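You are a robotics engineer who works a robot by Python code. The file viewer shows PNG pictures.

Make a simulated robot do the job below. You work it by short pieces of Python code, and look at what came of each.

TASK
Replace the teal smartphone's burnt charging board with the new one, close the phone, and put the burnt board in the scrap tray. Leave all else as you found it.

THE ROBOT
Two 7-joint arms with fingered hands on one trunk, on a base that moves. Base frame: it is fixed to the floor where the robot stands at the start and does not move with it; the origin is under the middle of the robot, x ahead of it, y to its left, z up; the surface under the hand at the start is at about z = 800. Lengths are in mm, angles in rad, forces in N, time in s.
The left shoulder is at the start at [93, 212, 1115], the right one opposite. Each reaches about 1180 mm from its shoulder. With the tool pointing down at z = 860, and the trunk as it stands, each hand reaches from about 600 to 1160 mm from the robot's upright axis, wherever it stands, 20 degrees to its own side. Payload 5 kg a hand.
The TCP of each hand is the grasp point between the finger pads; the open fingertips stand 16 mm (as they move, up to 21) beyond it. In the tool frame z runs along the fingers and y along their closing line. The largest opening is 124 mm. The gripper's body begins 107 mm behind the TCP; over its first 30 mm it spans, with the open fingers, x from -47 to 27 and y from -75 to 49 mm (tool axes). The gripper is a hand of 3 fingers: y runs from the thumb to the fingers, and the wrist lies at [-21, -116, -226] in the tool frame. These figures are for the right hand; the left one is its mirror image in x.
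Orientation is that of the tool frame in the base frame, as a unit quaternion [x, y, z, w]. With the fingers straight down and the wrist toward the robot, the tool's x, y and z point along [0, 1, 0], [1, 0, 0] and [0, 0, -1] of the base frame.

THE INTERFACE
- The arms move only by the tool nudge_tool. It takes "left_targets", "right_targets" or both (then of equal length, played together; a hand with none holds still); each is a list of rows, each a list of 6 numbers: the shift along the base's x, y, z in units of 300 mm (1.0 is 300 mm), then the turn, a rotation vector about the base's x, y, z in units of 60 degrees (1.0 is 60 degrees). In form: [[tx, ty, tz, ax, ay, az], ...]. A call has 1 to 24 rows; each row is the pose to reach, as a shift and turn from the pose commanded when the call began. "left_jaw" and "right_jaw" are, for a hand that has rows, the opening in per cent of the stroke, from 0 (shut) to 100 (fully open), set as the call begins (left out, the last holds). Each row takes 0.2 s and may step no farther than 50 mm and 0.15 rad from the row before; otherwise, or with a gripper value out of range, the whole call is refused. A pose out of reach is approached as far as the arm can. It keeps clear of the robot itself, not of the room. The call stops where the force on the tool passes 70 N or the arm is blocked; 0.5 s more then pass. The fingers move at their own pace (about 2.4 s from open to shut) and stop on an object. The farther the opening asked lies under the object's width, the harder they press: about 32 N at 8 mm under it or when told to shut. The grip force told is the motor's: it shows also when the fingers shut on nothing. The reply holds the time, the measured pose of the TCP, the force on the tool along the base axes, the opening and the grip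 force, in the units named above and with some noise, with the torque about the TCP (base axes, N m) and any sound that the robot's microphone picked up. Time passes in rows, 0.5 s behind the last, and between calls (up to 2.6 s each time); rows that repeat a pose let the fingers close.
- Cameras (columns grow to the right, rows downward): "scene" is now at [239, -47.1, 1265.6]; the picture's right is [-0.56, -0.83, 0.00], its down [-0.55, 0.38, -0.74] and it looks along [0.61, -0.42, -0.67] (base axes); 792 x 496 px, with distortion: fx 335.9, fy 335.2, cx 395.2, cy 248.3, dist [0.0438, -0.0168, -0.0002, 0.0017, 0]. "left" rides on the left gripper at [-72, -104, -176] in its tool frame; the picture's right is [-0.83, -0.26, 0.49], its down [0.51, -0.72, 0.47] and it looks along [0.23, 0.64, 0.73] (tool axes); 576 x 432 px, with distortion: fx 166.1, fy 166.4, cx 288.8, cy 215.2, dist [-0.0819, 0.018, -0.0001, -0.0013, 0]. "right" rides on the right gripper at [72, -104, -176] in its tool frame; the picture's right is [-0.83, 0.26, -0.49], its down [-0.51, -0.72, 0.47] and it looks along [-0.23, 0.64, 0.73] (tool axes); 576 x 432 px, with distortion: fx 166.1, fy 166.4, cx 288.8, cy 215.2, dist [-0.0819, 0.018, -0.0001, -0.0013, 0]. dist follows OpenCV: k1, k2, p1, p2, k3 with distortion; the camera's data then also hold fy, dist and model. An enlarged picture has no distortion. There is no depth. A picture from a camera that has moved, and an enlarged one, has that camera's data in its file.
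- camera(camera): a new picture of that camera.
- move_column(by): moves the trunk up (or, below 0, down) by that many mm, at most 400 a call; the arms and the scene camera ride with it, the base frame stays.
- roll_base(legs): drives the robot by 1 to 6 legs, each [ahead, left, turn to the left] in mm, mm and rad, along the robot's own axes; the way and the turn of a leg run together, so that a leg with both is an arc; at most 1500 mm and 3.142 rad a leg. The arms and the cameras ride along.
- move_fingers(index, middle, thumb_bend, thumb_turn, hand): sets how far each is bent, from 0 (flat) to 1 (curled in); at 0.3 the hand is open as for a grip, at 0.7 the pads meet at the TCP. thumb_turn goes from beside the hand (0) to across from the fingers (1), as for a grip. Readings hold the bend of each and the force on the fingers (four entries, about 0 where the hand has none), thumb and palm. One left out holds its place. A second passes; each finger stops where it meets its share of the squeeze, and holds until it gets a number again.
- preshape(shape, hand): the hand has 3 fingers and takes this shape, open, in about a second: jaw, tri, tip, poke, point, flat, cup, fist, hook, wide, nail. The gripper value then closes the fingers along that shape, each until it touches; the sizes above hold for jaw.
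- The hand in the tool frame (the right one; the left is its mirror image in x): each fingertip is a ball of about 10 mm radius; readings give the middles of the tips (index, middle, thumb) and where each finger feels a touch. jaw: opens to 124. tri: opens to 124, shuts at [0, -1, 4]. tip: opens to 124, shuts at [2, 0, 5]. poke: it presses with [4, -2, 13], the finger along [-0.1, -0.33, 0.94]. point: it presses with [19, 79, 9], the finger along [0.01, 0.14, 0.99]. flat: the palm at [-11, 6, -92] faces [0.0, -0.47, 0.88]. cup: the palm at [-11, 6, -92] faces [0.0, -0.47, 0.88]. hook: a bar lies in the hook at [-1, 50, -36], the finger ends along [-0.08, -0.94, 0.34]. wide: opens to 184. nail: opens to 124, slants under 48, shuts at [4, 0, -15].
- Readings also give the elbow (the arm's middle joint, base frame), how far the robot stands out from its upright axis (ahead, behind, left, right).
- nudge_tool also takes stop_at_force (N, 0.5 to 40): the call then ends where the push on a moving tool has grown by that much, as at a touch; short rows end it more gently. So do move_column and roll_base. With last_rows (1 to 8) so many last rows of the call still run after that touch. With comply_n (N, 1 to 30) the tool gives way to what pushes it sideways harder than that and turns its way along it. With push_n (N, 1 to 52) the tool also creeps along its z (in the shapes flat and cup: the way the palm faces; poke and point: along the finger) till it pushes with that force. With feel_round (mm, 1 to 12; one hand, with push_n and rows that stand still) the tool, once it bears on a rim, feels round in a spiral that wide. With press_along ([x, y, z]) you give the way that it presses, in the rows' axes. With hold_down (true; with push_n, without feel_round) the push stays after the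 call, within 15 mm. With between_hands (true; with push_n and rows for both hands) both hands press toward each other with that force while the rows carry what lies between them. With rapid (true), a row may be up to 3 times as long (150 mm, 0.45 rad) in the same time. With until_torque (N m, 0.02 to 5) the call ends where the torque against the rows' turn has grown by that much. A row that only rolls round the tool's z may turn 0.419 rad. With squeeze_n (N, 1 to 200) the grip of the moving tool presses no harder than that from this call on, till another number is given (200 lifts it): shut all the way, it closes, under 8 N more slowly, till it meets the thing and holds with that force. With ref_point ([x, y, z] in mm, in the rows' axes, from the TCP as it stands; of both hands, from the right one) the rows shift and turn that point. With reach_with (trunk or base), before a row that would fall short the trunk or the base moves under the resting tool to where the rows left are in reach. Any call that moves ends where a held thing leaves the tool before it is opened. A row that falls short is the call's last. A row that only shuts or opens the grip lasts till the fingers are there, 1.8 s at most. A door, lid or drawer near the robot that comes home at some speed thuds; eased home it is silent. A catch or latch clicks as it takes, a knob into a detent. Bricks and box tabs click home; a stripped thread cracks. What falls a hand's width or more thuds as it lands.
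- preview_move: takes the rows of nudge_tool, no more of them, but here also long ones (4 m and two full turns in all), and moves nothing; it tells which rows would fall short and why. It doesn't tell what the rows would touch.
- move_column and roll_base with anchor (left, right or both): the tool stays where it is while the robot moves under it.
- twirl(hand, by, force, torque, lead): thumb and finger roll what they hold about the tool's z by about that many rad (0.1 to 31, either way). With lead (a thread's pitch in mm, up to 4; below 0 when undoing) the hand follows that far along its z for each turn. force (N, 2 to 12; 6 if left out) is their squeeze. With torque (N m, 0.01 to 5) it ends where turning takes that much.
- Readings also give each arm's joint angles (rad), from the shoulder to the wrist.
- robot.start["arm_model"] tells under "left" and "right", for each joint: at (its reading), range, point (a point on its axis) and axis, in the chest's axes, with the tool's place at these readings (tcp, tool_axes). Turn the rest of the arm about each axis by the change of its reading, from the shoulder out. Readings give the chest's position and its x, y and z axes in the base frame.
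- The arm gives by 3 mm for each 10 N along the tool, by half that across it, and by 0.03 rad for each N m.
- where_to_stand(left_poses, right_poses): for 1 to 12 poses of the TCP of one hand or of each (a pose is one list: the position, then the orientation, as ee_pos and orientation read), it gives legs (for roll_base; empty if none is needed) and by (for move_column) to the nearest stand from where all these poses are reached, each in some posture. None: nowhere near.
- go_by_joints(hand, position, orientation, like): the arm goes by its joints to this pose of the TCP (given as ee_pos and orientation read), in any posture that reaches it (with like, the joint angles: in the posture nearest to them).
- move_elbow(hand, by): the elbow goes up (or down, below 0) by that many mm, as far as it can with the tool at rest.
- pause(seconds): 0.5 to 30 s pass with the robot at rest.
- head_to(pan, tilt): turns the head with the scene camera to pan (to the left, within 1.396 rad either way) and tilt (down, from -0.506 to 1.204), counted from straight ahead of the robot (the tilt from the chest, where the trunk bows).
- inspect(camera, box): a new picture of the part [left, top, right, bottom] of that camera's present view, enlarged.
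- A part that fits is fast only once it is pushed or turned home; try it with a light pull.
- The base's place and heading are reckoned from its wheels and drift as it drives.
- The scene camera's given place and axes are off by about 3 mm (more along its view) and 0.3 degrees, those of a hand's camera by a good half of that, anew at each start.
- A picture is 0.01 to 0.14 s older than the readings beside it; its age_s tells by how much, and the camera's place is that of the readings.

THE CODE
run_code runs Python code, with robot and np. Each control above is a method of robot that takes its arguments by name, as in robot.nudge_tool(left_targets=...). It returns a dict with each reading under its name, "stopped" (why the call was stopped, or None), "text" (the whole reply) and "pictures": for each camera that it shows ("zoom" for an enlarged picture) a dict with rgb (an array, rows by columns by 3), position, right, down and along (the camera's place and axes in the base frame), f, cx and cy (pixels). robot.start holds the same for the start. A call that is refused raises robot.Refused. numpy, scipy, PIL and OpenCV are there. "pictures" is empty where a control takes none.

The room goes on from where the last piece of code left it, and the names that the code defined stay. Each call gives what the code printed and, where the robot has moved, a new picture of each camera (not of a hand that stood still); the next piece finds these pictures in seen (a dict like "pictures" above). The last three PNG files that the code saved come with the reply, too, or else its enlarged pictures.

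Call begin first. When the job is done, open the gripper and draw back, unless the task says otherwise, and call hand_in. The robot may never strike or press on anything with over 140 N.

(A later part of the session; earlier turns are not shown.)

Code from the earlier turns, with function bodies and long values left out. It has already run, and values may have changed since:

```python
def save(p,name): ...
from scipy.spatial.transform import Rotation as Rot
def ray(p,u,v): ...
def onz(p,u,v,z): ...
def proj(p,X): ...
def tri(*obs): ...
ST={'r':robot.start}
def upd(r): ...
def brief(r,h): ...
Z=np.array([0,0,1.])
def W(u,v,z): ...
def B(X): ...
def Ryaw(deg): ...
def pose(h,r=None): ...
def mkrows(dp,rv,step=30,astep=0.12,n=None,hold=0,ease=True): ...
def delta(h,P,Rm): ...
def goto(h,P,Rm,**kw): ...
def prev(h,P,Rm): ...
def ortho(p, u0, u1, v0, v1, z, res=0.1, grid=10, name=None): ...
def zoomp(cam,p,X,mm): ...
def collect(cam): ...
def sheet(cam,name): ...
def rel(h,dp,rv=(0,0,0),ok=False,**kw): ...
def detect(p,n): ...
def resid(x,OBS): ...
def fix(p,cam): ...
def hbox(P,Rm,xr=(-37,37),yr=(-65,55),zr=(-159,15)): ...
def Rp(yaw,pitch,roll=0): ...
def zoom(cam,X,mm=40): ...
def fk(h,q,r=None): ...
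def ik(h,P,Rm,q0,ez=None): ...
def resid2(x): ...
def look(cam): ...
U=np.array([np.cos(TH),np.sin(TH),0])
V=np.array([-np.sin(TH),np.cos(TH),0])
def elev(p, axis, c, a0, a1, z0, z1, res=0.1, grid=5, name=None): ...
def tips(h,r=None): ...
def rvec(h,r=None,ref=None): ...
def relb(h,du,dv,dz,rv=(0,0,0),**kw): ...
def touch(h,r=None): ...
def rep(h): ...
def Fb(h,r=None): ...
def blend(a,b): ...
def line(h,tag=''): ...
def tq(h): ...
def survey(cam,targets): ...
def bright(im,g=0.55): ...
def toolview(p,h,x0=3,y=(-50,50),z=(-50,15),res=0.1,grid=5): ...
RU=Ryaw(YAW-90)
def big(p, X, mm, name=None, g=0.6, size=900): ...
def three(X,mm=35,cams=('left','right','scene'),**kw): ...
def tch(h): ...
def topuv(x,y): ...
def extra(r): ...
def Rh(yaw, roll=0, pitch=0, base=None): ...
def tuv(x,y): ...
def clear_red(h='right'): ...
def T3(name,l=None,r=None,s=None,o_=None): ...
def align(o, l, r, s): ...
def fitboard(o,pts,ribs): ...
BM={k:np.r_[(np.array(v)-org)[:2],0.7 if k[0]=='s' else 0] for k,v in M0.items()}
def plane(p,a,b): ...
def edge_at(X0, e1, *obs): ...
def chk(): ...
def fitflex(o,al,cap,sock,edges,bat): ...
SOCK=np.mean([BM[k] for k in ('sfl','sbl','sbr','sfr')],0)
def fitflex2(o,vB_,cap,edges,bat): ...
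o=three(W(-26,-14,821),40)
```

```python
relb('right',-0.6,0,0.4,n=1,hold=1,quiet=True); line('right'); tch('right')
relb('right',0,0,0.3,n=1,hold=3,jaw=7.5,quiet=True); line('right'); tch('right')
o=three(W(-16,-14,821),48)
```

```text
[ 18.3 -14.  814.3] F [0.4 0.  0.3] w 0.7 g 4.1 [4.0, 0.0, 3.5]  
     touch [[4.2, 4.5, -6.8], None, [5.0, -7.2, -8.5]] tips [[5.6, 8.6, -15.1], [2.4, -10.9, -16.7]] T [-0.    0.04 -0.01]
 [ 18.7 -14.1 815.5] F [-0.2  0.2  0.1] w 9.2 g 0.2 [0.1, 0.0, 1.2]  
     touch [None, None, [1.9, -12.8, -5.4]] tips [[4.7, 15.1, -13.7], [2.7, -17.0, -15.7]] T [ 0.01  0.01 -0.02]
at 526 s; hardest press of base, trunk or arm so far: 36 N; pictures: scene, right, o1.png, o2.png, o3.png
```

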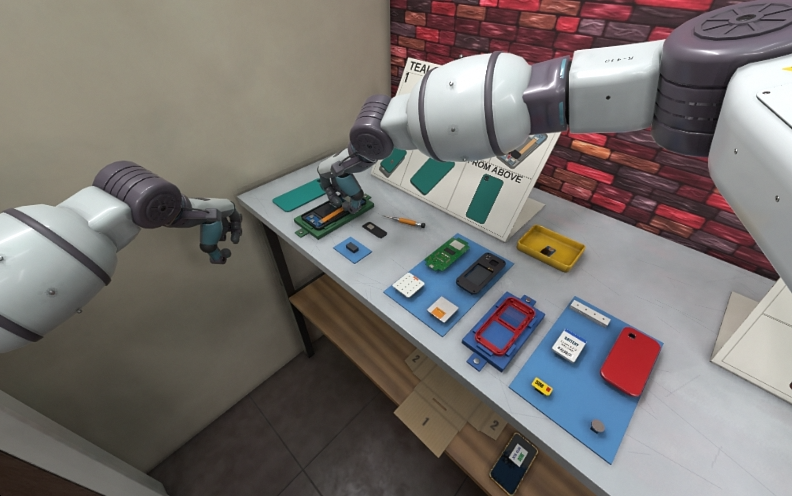

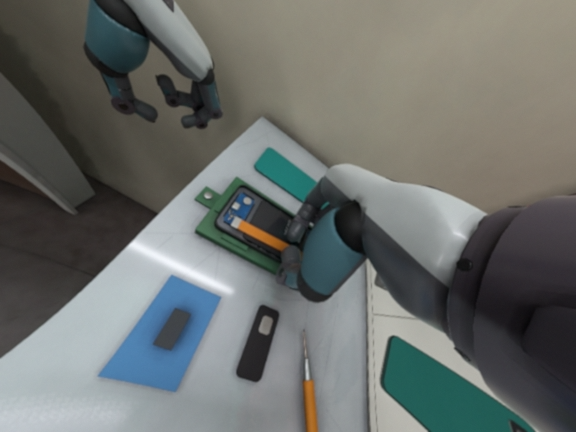

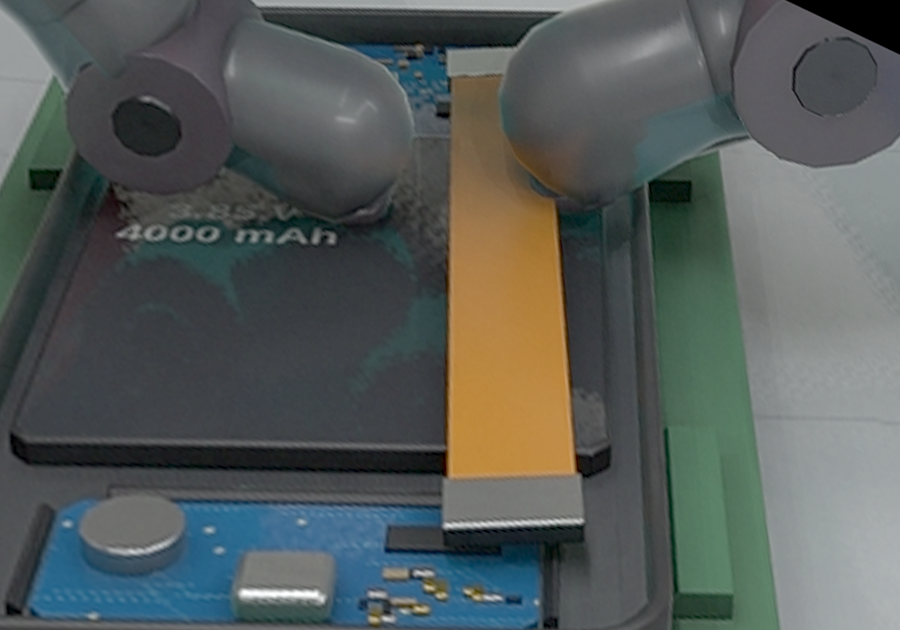

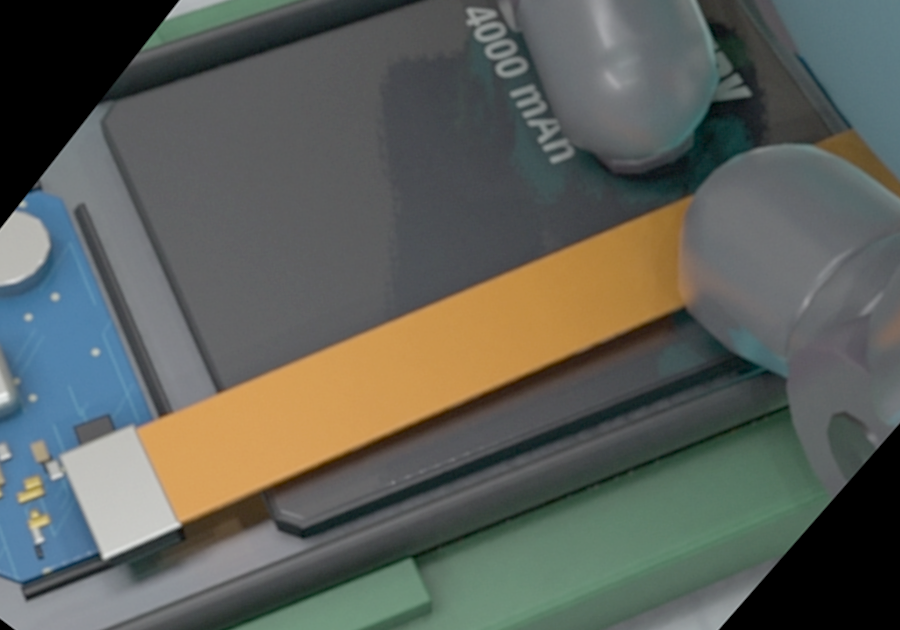

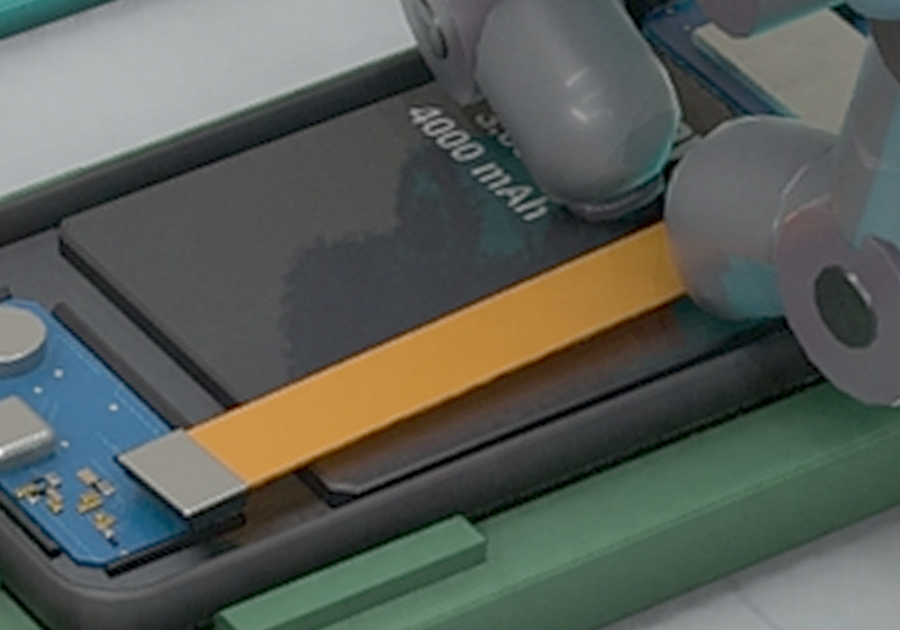

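```python
relb('right',0,3.6,0,rv=(0,0,-2.2),n=3,hold=1,quiet=True); line('right'); tch('right')
o=three(W(-16,-14,821),48)
```

```text
[ 17.4 -10.3 814.5] F [ 1.  -0.3 -0.8] w 8.8 g 0.0 [0.1, 0.0, 1.1]  
     touch [None, None, [3.3, -12.1, -5.7]] tips [[4.7, 15.1, -13.7], [3.3, -15.6, -17.0]] T [ 0.    0.04 -0.01]
at 528 s; hardest press of base, trunk or arm so far: 36 N; pictures: scene, o1.png, o2.png, o3.png
```

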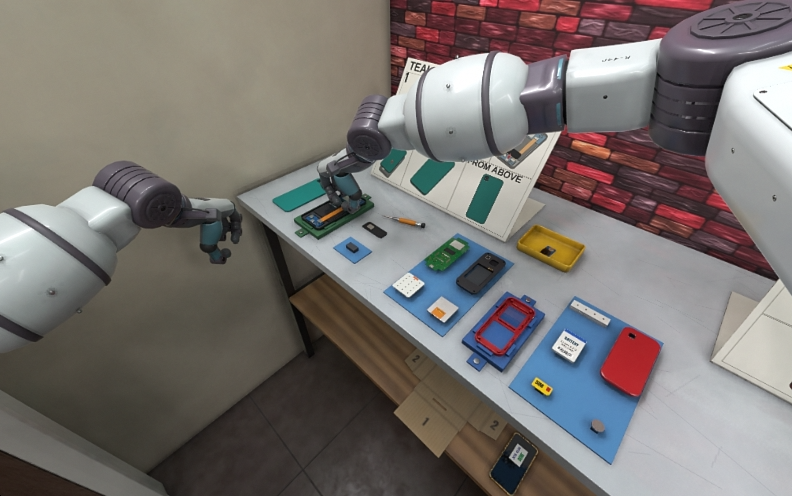

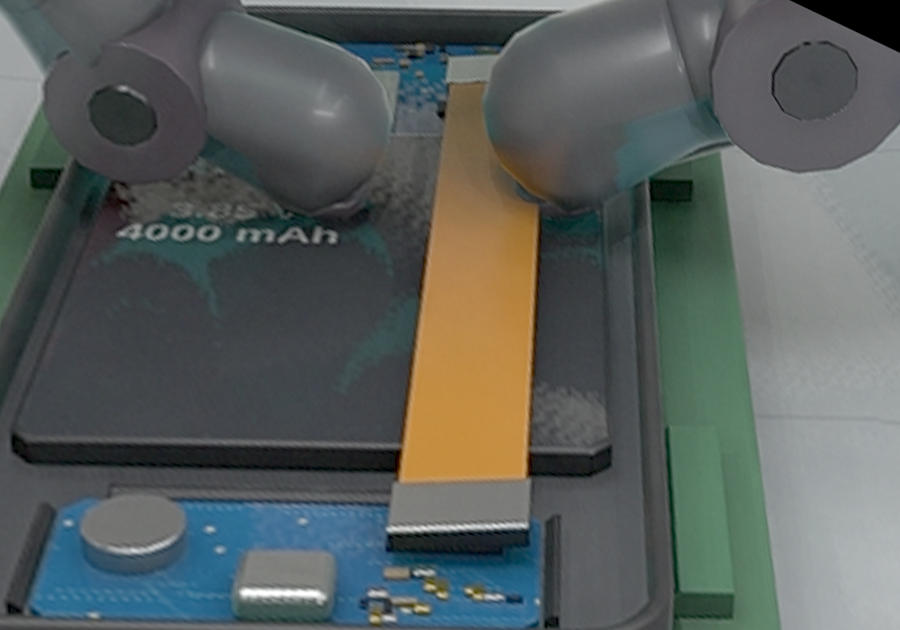

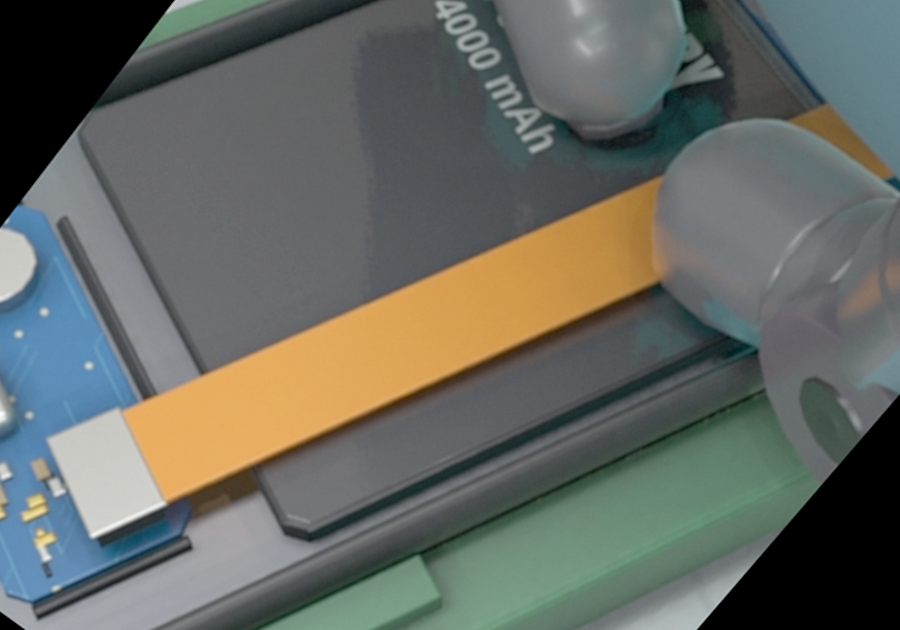

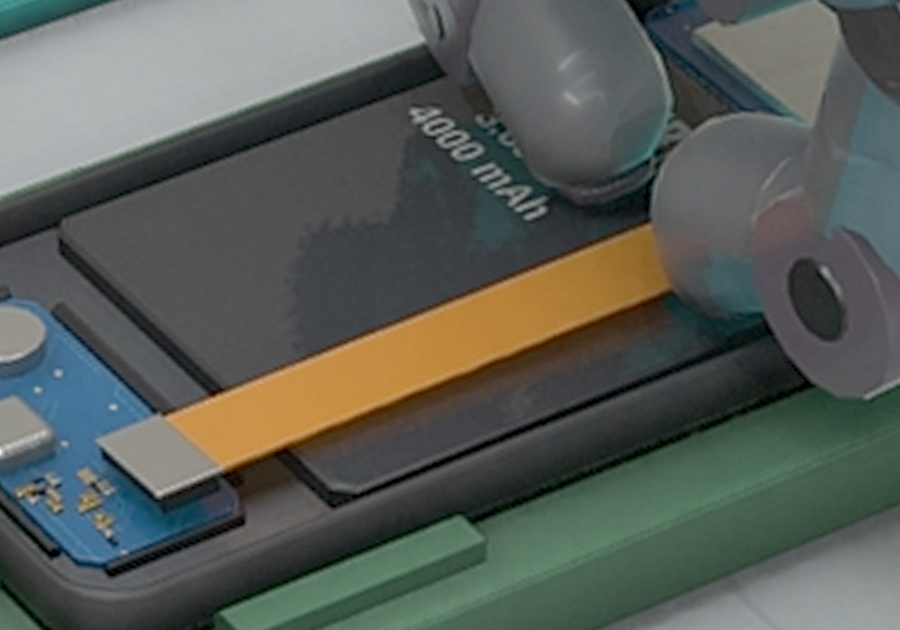

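```python
fitflex2(o,((219,550),(19,334),(39,389)),
 [((387,525),(47,437),(97,440)),((393,483),(120,409),(161,415)),((531,478),(166,503),(224,473)),((529,521),(90,534),(159,498))],
 [(((399,481),(438,170)),((124,411),(660,178)),((165,417),(650,225))),(((527,478),(539,205)),((167,501),(660,283)),((224,473),(670,290)))],
 (((609,445),(604,230)),((310,528),(720,338)),((352,492),(760,313))))
z=zoom('left',W(47,-14,820),mm=20); big(z,W(47,-14,820),17,name='o1.png')
print(rvec('left',ref=RU), ST['r']['left_joint angles'], B(ST['r']['left_elbow']))
RP=Rot.from_rotvec(np.deg2rad(-22*V)).as_matrix()@RU
print('tool z',[round(RP[:,2]@a,2) for a in (U,V,Z)],'finger',[round((RP@[0.1,-0.33,0.94])@a,2) for a in (U,V,Z)])
PP=W(-53.7,-14,821.3)-RP@np.array([-4,-2,13]); print(B(PP))
prev('left',W(-200,60,880),Ryaw(-30)); prev('left',PP+25*Z,RP)
```

```text
cap [([-59.7, -9.8, 822.7], 0.24), ([-51.9, -9.9, 822.5], 0.2), ([-52.0, -22.7, 823.3], 0.26), ([-59.9, -22.6, 823.5], 0.41)]
sock [([-57.6, 6.0, 818.4], 0.0)]
cap - socket [  1.73 -22.31   4.63]
[[-45.0, -10.37, 822.48, 0.11], [5.0, -10.56, 823.03, 0.11]]
[[-45.0, -22.32, 822.89, 0.02], [5.0, -22.75, 823.86, 0.3]]
[[-45.0, -30.22, 820.49, 0.12], [4.99, -30.36, 822.24, 0.66]]
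yaw vs battery -0.20  slope -1.13  roll -2.95 strip over battery [2.19 1.21]
==> cap - socket [-0.27 -1.21  3.93]
[ 0.03  0.11 42.97] [1.599, 0.756, -1.037, 1.602, 0.878, -1.121, 0.497] [-733.77 -123.39  950.5 ]
tool z [np.float64(0.37), np.float64(0.0), np.float64(-0.93)] finger [np.float64(0.05), np.float64(0.1), np.float64(-1.0)]
[-56.72 -10.   834.1 ]
every row is in reach
left fingertips at the last pose, as now bent (base frame): [[768.0, 83.0, 894.0], [753.0, 113.0, 937.0], [727.0, 110.0, 896.0]]
every row is in reach
left fingertips at the last pose, as now bent (base frame): [[772.0, -76.0, 881.0], [765.0, -31.0, 910.0], [749.0, -36.0, 864.0]]
at 528 s; hardest press of base, trunk or arm so far: 36 N; pictures: scene, o1.png
```

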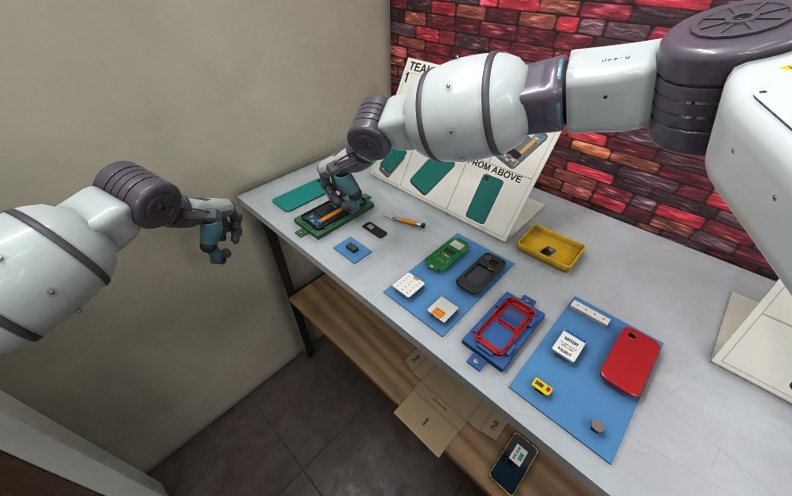

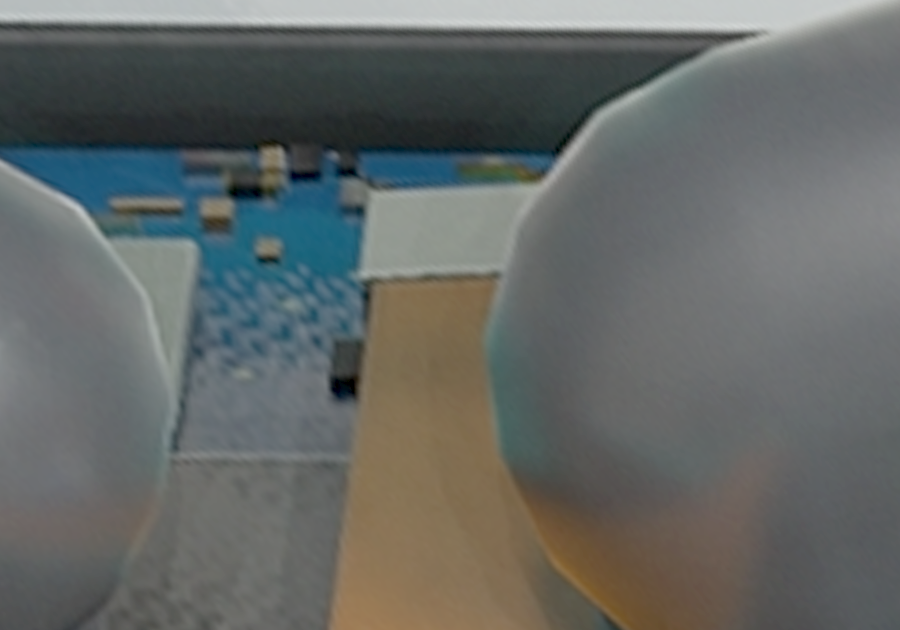

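```python
relb('right',0.2,1.7,-0.3,n=2,hold=1,quiet=True); line('right'); tch('right')
o=three(W(-16,-14,821),48)
relb('left',0,0,115,step=30,quiet=True,stop_at_force=15) if False else relb('left',0,0,115,step=25,quiet=True); line('left'); print(B(ST['r']['left_elbow']))
upd(robot.preshape(shape='poke',hand='left'))
goto('left',W(-150,-10,885),RP,step=18,astep=0.08,hold=1,quiet=True); line('left'); print(B(ST['r']['left_elbow']),ST['r']['left_joint angles'],ST['r']['left_fingertips']); line('right'); tch('right')
```

```text
[ 17.9  -9.4 814.4] F [ 0.3 -0.5  1. ] w 9.3 g 0.0 [1.2, 0.0, 1.0]  
     touch [[10.9, 8.9, -4.1], None, [5.1, -11.3, -7.1]] tips [[4.7, 15.1, -13.7], [2.8, -16.0, -17.0]] T [-0.02  0.02 -0.01]
 [-223.8   98.4  884.7] F [0.4 0.  0.4] w 28.2 g 0.0 [0.0, 0.0, 0.0]  
[-726.03 -105.58  997.8 ]
 [-149.    -8.4  885. ] F [-0.2  0.1 -0.7] w 0.0 g 0.1 [0.0, 0.1, 0.0]  
[-750.13 -132.36  943.2 ] [1.553, 0.775, -0.887, 1.731, 1.466, -0.848, -0.335] [[-3.4, 0.8, 3.4], [12.2, -4.3, -56.7], [-8.0, -4.2, -51.1]]
 [ 18.   -9.5 814. ] F [-0.3 -0.4  0. ] w 10.9 g 0.1 [0.1, 0.1, 0.6]  
     touch [None, None, [3.8, -11.0, -6.7]] tips [[6.5, 14.7, -14.4], [3.2, -16.2, -17.1]] T [-0.01  0.01 -0.01]
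at 535 s; hardest press of base, trunk or arm so far: 36 N; pictures: scene, left, o1.png, o2.png, o3.png
```

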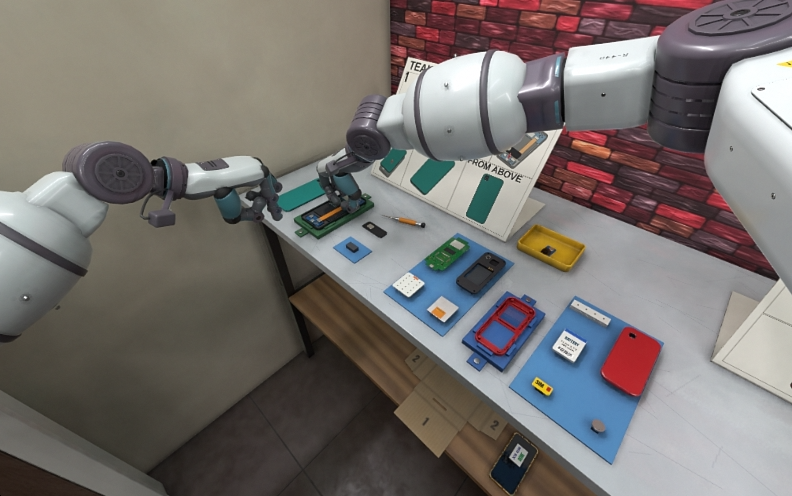

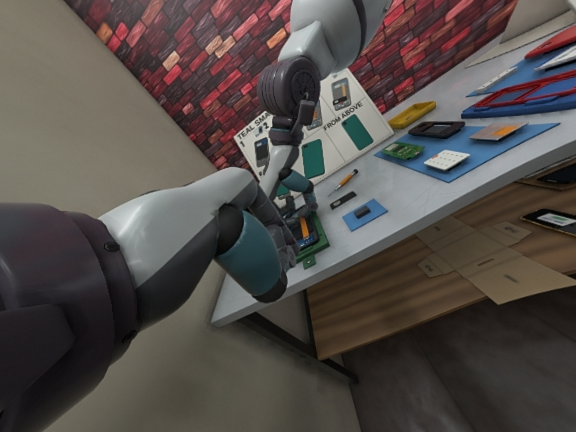

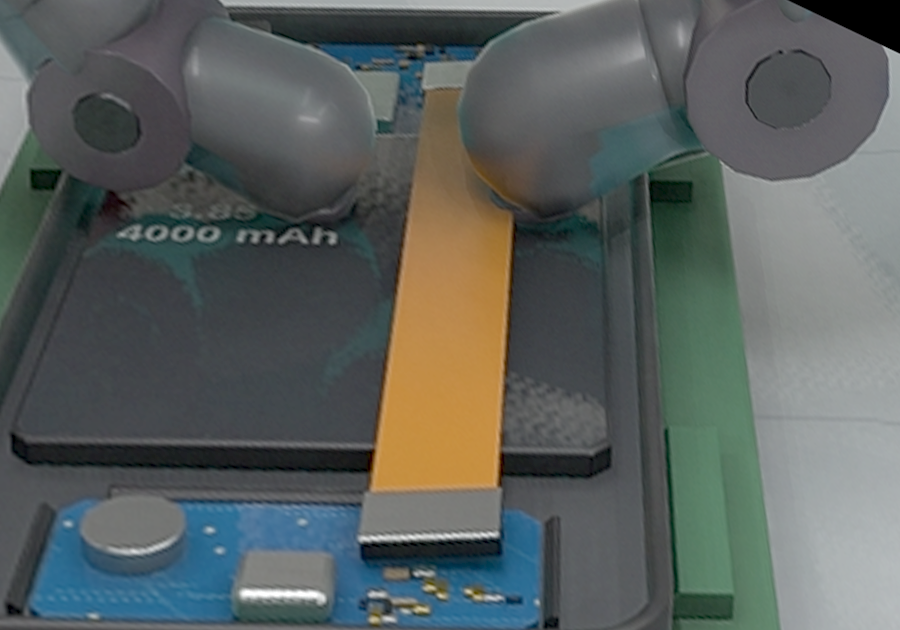

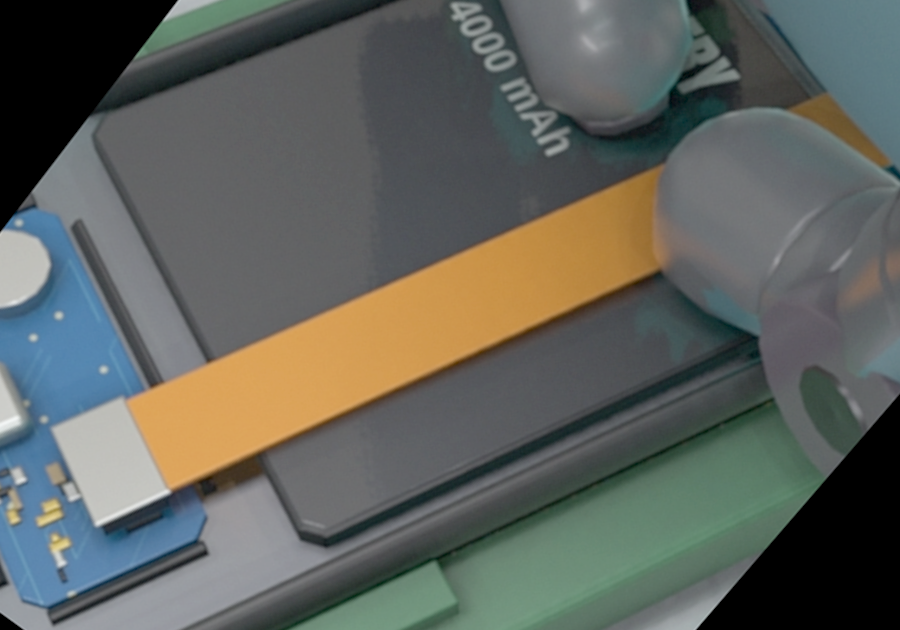

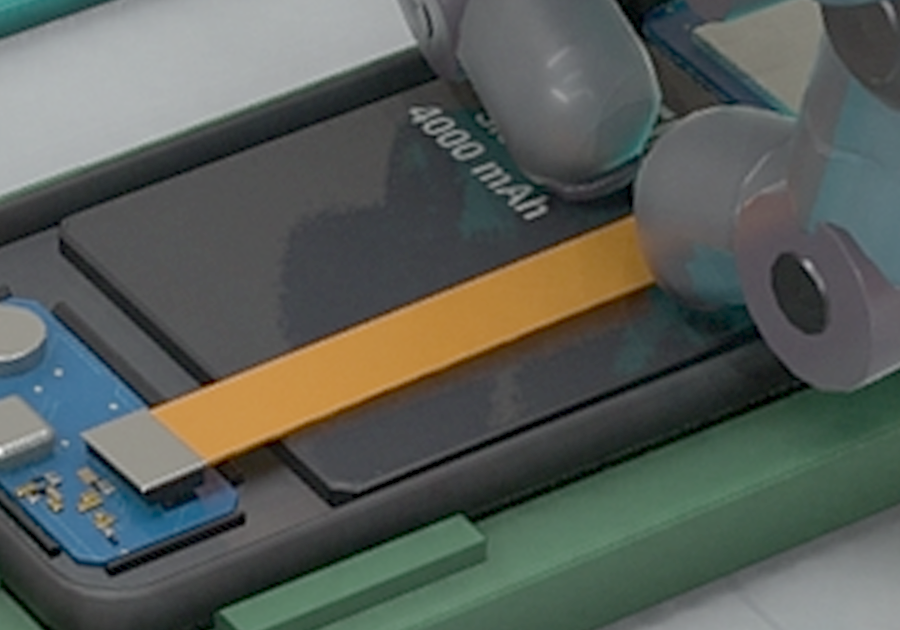

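```python
goto('left',PP+45*Z,RP,step=18,hold=0,quiet=True); line('left')
goto('left',PP+18*Z,RP,step=9,hold=1,quiet=True,stop_at_force=5); line('left'); line('right'); tch('right')
o=three(W(-26,-14,823),44)
```

```text
[-58.6 -10.4 879.4] F [ 1.7 -0.1 -0.8] w 0.0 g 0.2 [0.0, 0.0, 0.1]  
 [-55.9 -10.  851. ] F [ 0.8 -1.1 -0.3] w 0.0 g 0.0 [0.1, 0.0, 0.0]  
 [ 18.   -9.5 814.1] F [-0.5  0.7 -0.8] w 9.9 g 0.1 [0.0, 0.0, 0.4]  
     touch [None, None, [1.7, -10.8, -6.0]] tips [[6.5, 14.7, -14.4], [3.3, -14.0, -16.6]] T [ 0.01  0.01 -0.01]
at 538 s; hardest press of base, trunk or arm so far: 36 N; pictures: scene, left, o1.png, o2.png, o3.png
```

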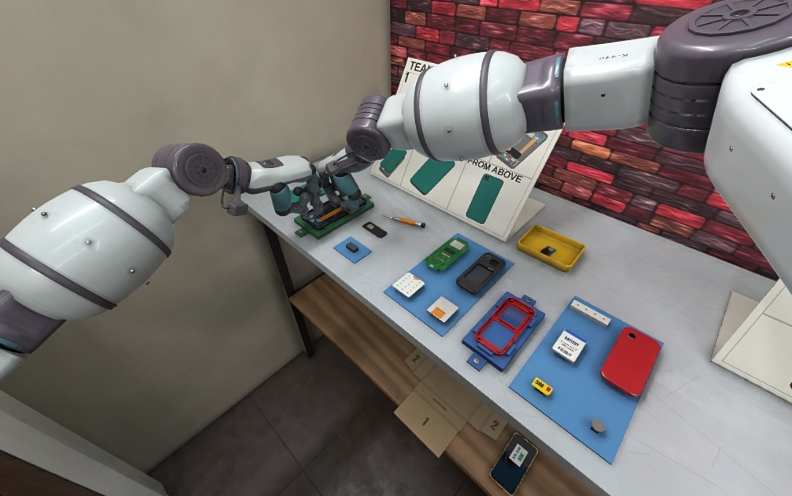

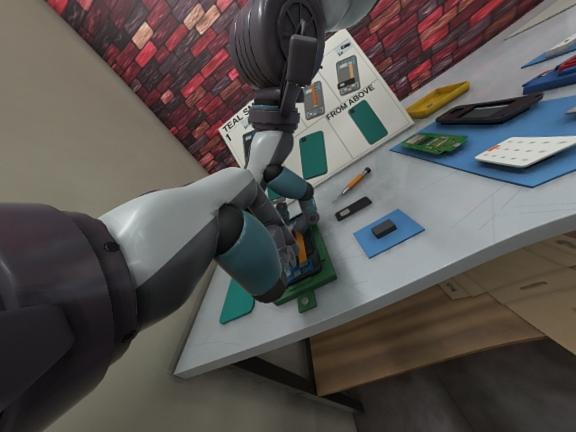

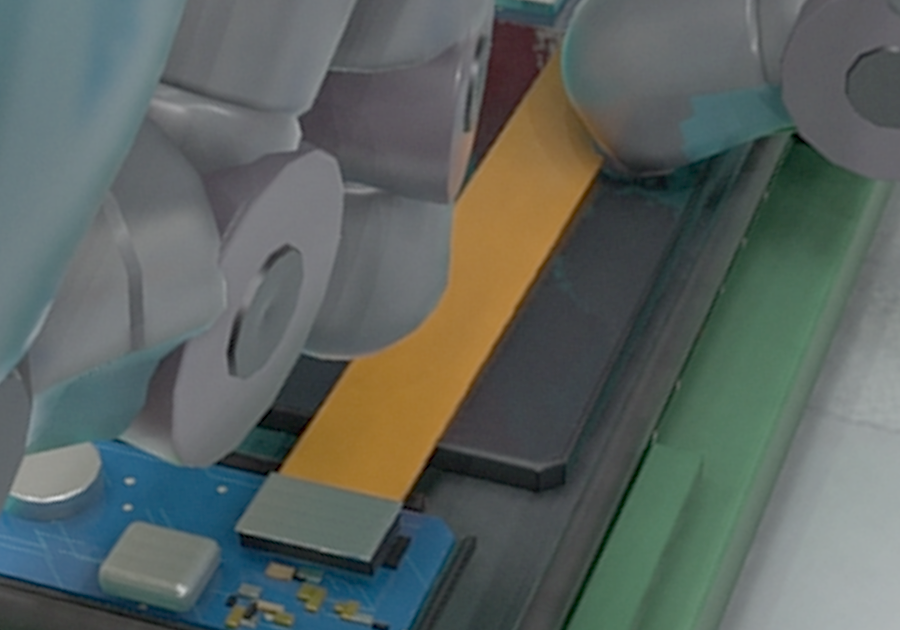

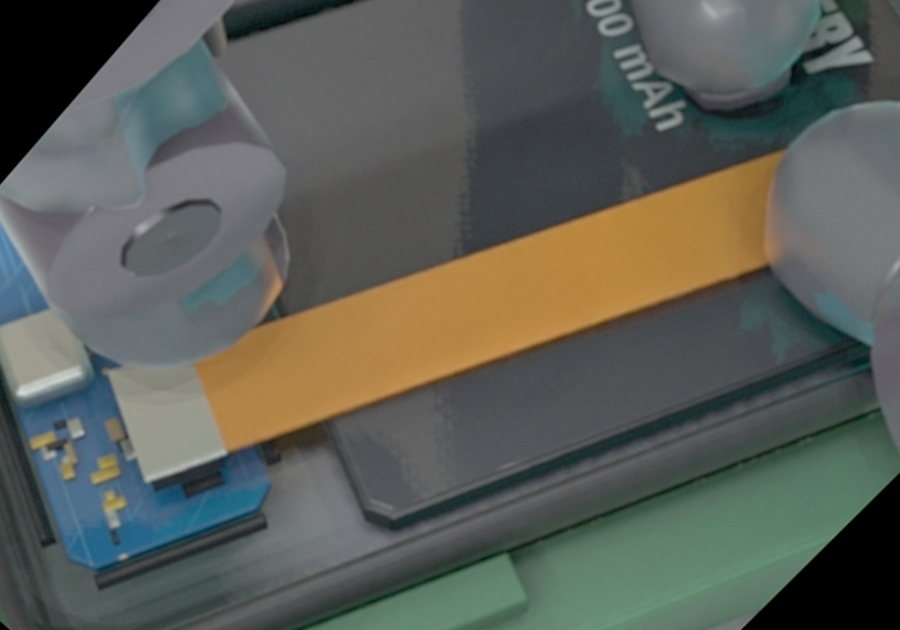

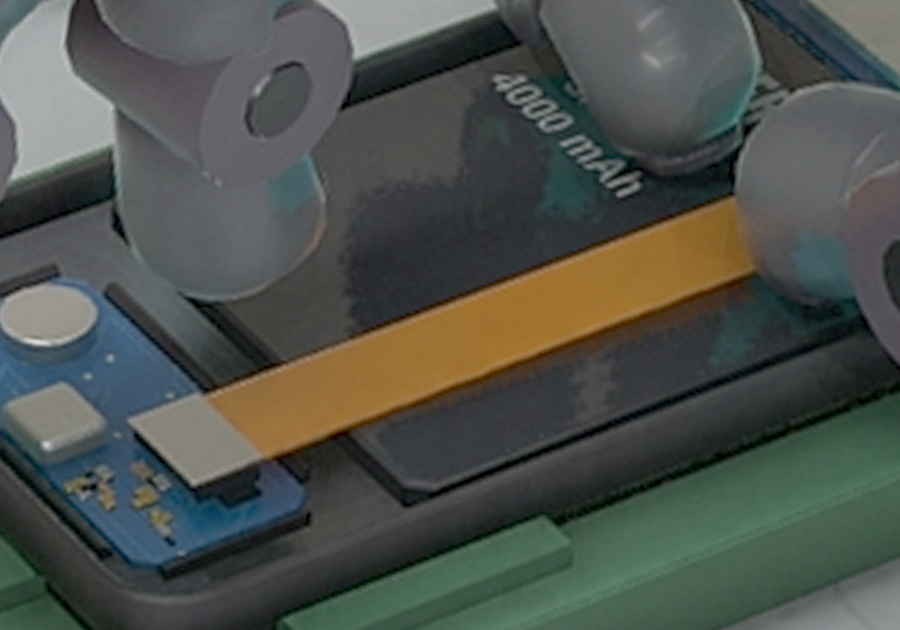

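```python
dd=fitflex(o,((371,557),(145,479),(191,486)),
 [((236,528),(108,370),(128,419)),((270,474),None,(200,393)),((403,502),(227,453),(264,459)),((371,557),(145,479),(191,486))],
 [((396,562),(187,492),(226,502)),((409,538),(224,483),(263,490))],
 [(((280,473),(560,50)),((262,323),(783,150)),((205,396),(733,196))),(((403,501),(602,160)),((228,452),(768,266)),((264,459),(755,270)))],
 (((566,462),(690,200)),((392,516),(860,340)),((430,492),(850,322))))
oa=align(o,(371,557),(145,479),(191,486))
T3('ball',(355,262),(170,255),(222,208),o_=oa)
```

```text
cap [([-58.5, -5.3, 820.1], 0.31), ([-49.8, -4.8, 819.4], 0.25), ([-50.9, -18.6, 820.6], 0.15), ([-59.0, -18.5, 820.8], 0.0)]
sock [([-55.7, -19.6, 817.9], 0.24), ([-51.9, -19.7, 817.6], 0.45)]
cap - socket [-0.76  2.33  2.46]
[[-45.0, -6.27, 820.34, 0.14], [5.0, -7.82, 821.71, 0.15]]
[[-45.0, -18.7, 820.81, 0.14], [5.0, -19.7, 821.72, 0.29]]
[[-45.0, -30.41, 819.47, 0.01], [5.0, -29.96, 819.73, 0.32]]
yaw vs battery -1.97  slope 1.01  roll -1.13 strip over battery [1.1  1.98]
ball [-51.9 -14.2 847.9] [0.89, 0.52, 0.54]
at 538 s; hardest press of base, trunk or arm so far: 36 N; pictures: none, as the robot has not moved
```

```python
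relb('left',-1.9,0,-12.5,n=4,hold=0,quiet=True); line('left')
relb('right',0.4,0.2,0.2,rv=(0,0,2.0),n=3,hold=1,quiet=True); line('right'); tch('right')
o=three(W(-26,-14,823),44)
```

```text
[-58.2  -9.7 839.4] F [-0.2  0.2 -0.7] w 0.0 g 0.1 [0.0, 0.0, 0.0]  
 [ 18.7  -8.6 814.7] F [-0.4 -0.2 -0.4] w 10.3 g 0.1 [0.0, 0.0, 0.1]  
     touch None tips [[6.5, 14.7, -14.4], [2.6, -14.9, -17.5]] T [0.01 0.01 0.02]
at 540 s; hardest press of base, trunk or arm so far: 36 N; pictures: scene, left, o1.png, o2.png, o3.png
```

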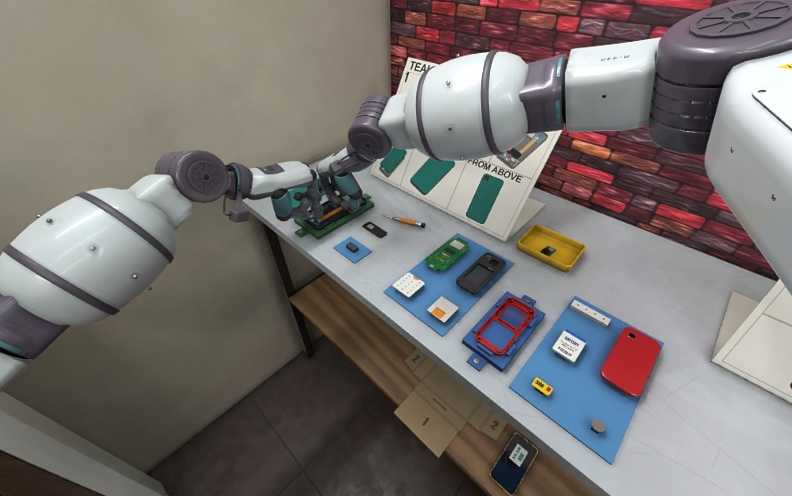

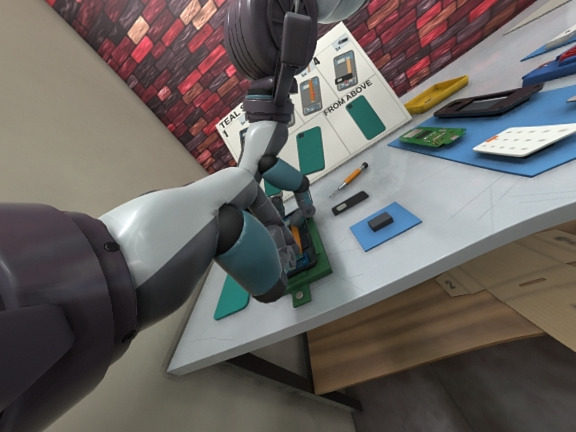

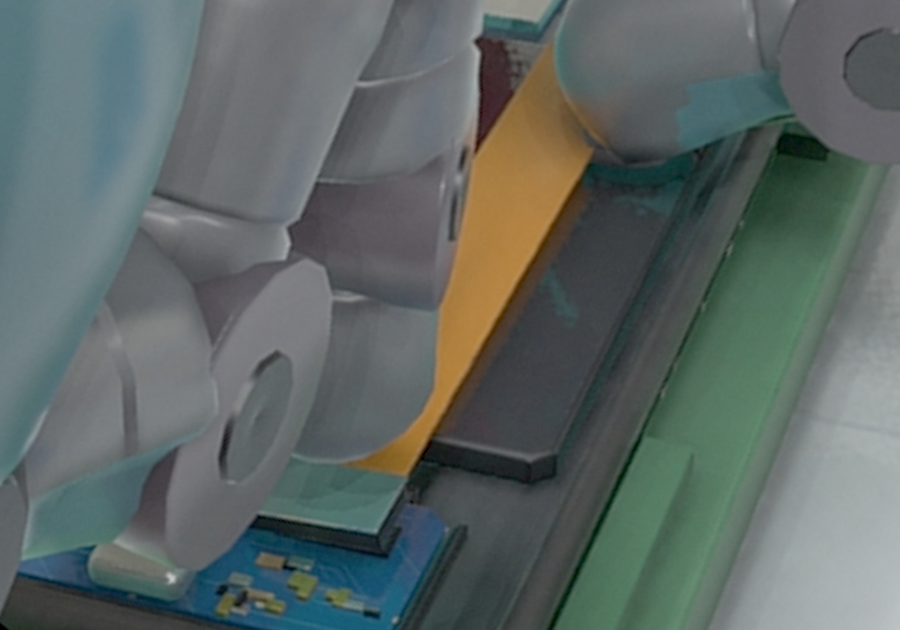

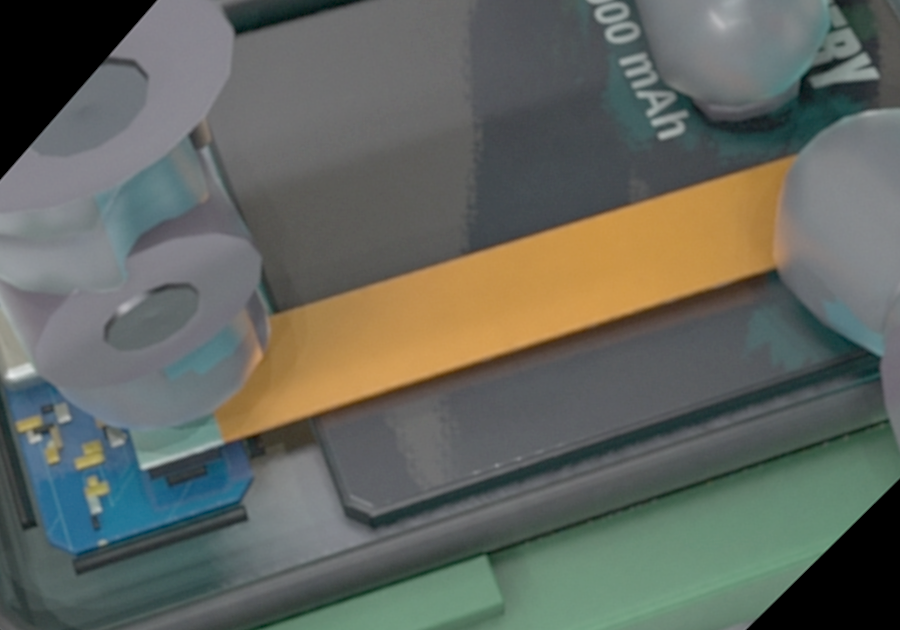

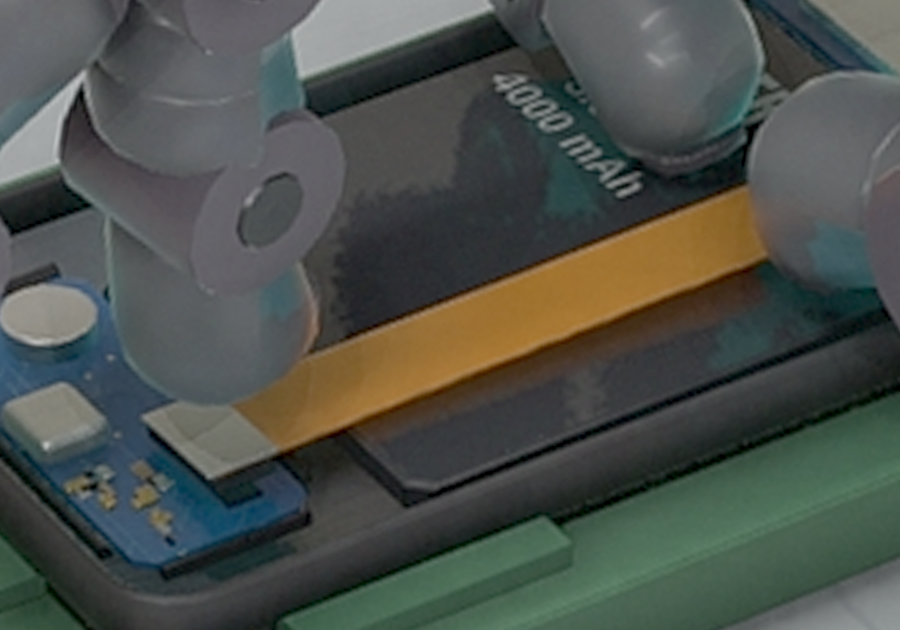

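```python
dd=fitflex(o,((377,532),(140,467),(210,476)),
 [((407,477),(224,443),(283,450)),((377,532),(140,467),(210,476))],
 [((385,554),(168,484),(226,504)),((400,529),(207,474),(263,491))],
 [(((476,157),(553,42)),((270,318),(795,156)),((305,358),(745,186))),(((407,474),(593,150)),((225,442),(776,268)),((283,450),(768,259)))],
 (((556,455),(680,200)),((373,514),(860,350)),((430,492),(850,322))))
print('cap edge - socket edge (should be v -1.0):',dd+np.array([0,5.5,0]))
```

```text
cap [([-50.6, -19.0, 822.1], 0.19), ([-58.8, -19.0, 822.3], 0.0)]
sock [([-56.9, -19.1, 818.1], 0.29), ([-52.9, -19.2, 818.0], 0.32)]
cap - socket [ 0.17 -5.4   4.18]
[[-45.0, -5.99, 820.62, 0.28], [5.0, -6.97, 822.23, 0.04]]
[[-45.0, -18.59, 821.65, 0.18], [5.0, -18.7, 822.29, 0.19]]
[[-45.0, -29.77, 819.6, 0.11], [5.0, -29.25, 819.92, 0.08]]
yaw vs battery -1.21  slope 0.92  roll -2.60 strip over battery [1.54 2.34]
cap edge - socket edge (should be v -1.0): [0.17 0.1  4.18]
at 540 s; hardest press of base, trunk or arm so far: 36 N; pictures: none, as the robot has not moved
```

```python
relb('right',0,0,0,rv=(0,0,0.9),n=1,hold=0,quiet=True); line('right'); tch('right')
relb('left',0,0,-7,n=7,hold=0,quiet=True,stop_at_force=2,ok=True); line('left'); tch('left'); line('right'); tch('right')
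o=three(W(-26,-14,823),44)
```

```text
[ 18.6  -8.3 814.8] F [-0.5  0.3 -0.1] w 10.3 g 0.2 [0.0, 0.1, 0.0]  
     touch None tips [[6.5, 14.7, -14.4], [2.6, -14.9, -17.5]] T [-0.   -0.04 -0.01]
 [-57.6 -10.5 831.2] F [-0.2 -0.2  1.7] w 0.0 g 0.1 [0.8, 0.1, 0.0]  
     touch [[-4.2, -1.7, 12.1], None, None] tips [[-3.4, 0.8, 3.4], [-8.0, -4.2, -51.1]] T [ 0.01 -0.03  0.01]
 [ 18.6  -8.4 814.7] F [ 0.5  0.6 -0.1] w 10.3 g 0.2 [0.1, 0.0, 0.8]  
     touch [None, None, [7.1, -11.6, -6.6]] tips [[6.5, 14.7, -14.4], [2.6, -14.9, -17.5]] T [ 0.01 -0.02  0.01]
at 543 s; hardest press of base, trunk or arm so far: 36 N; pictures: scene, left, o1.png, o2.png, o3.png
```

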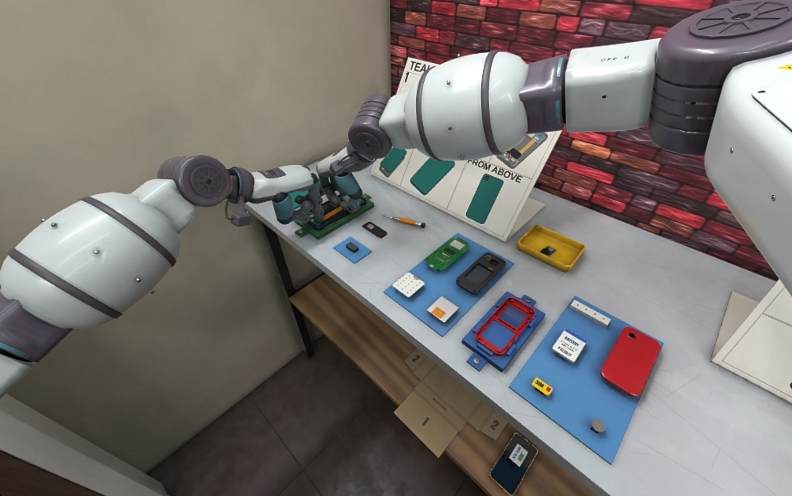

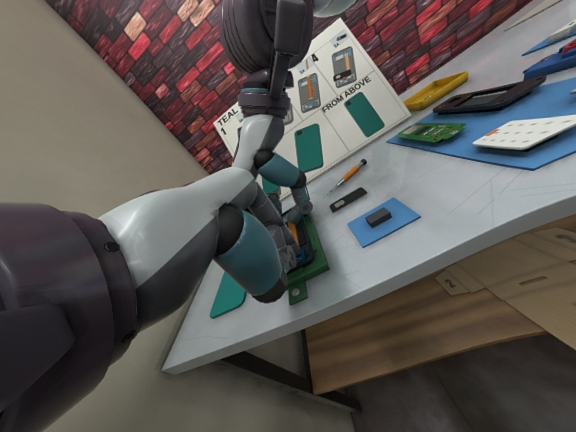

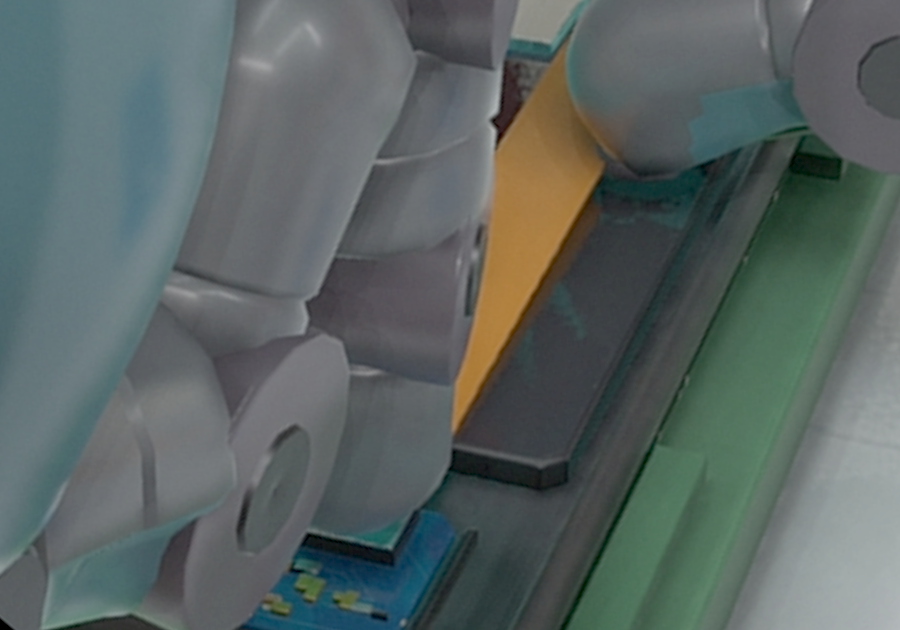

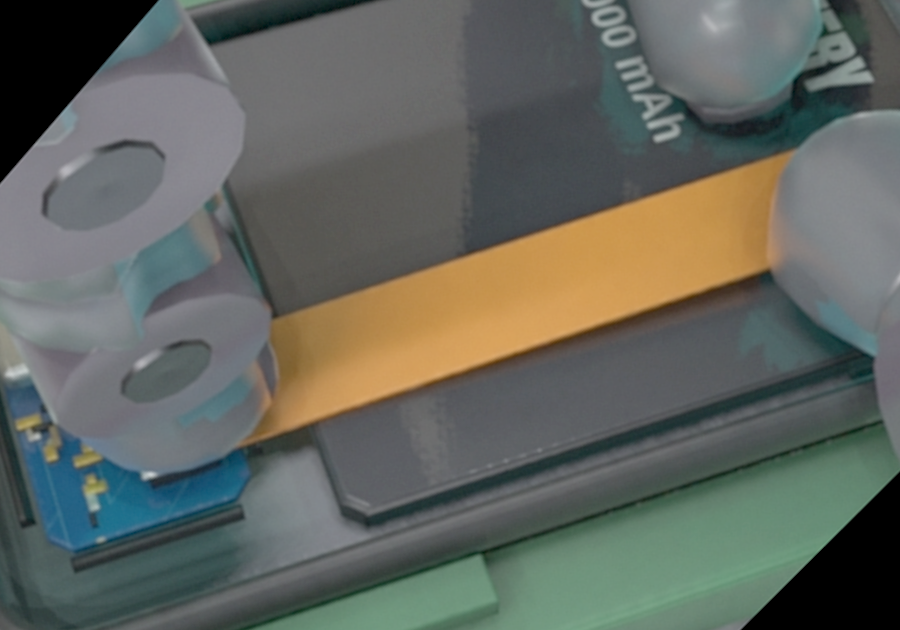

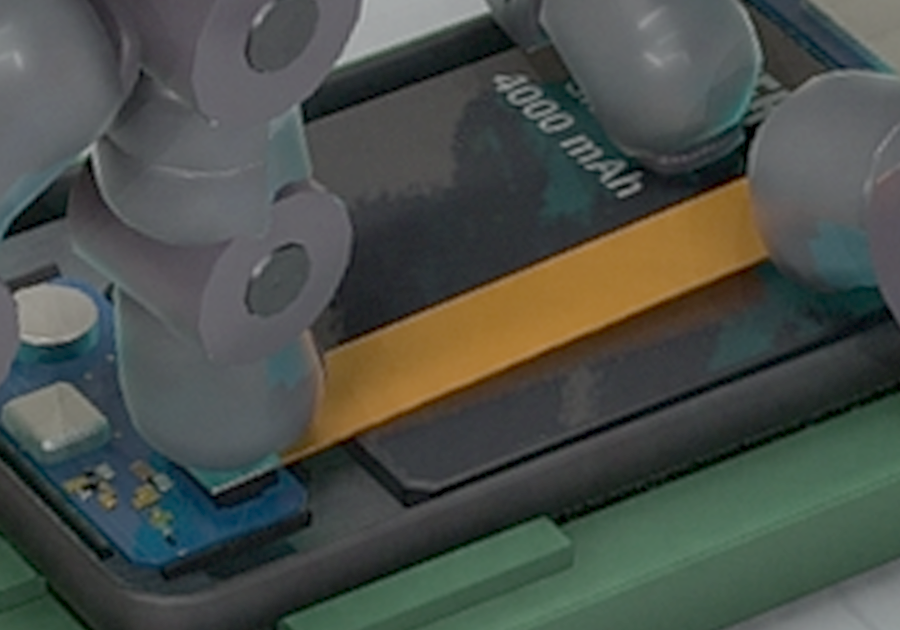

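```python
o_wide=o
o=three(W(-54,-20,820),16)
```

```text
at 543 s; hardest press of base, trunk or arm so far: 36 N; pictures: o1.png, o2.png, o3.png
```

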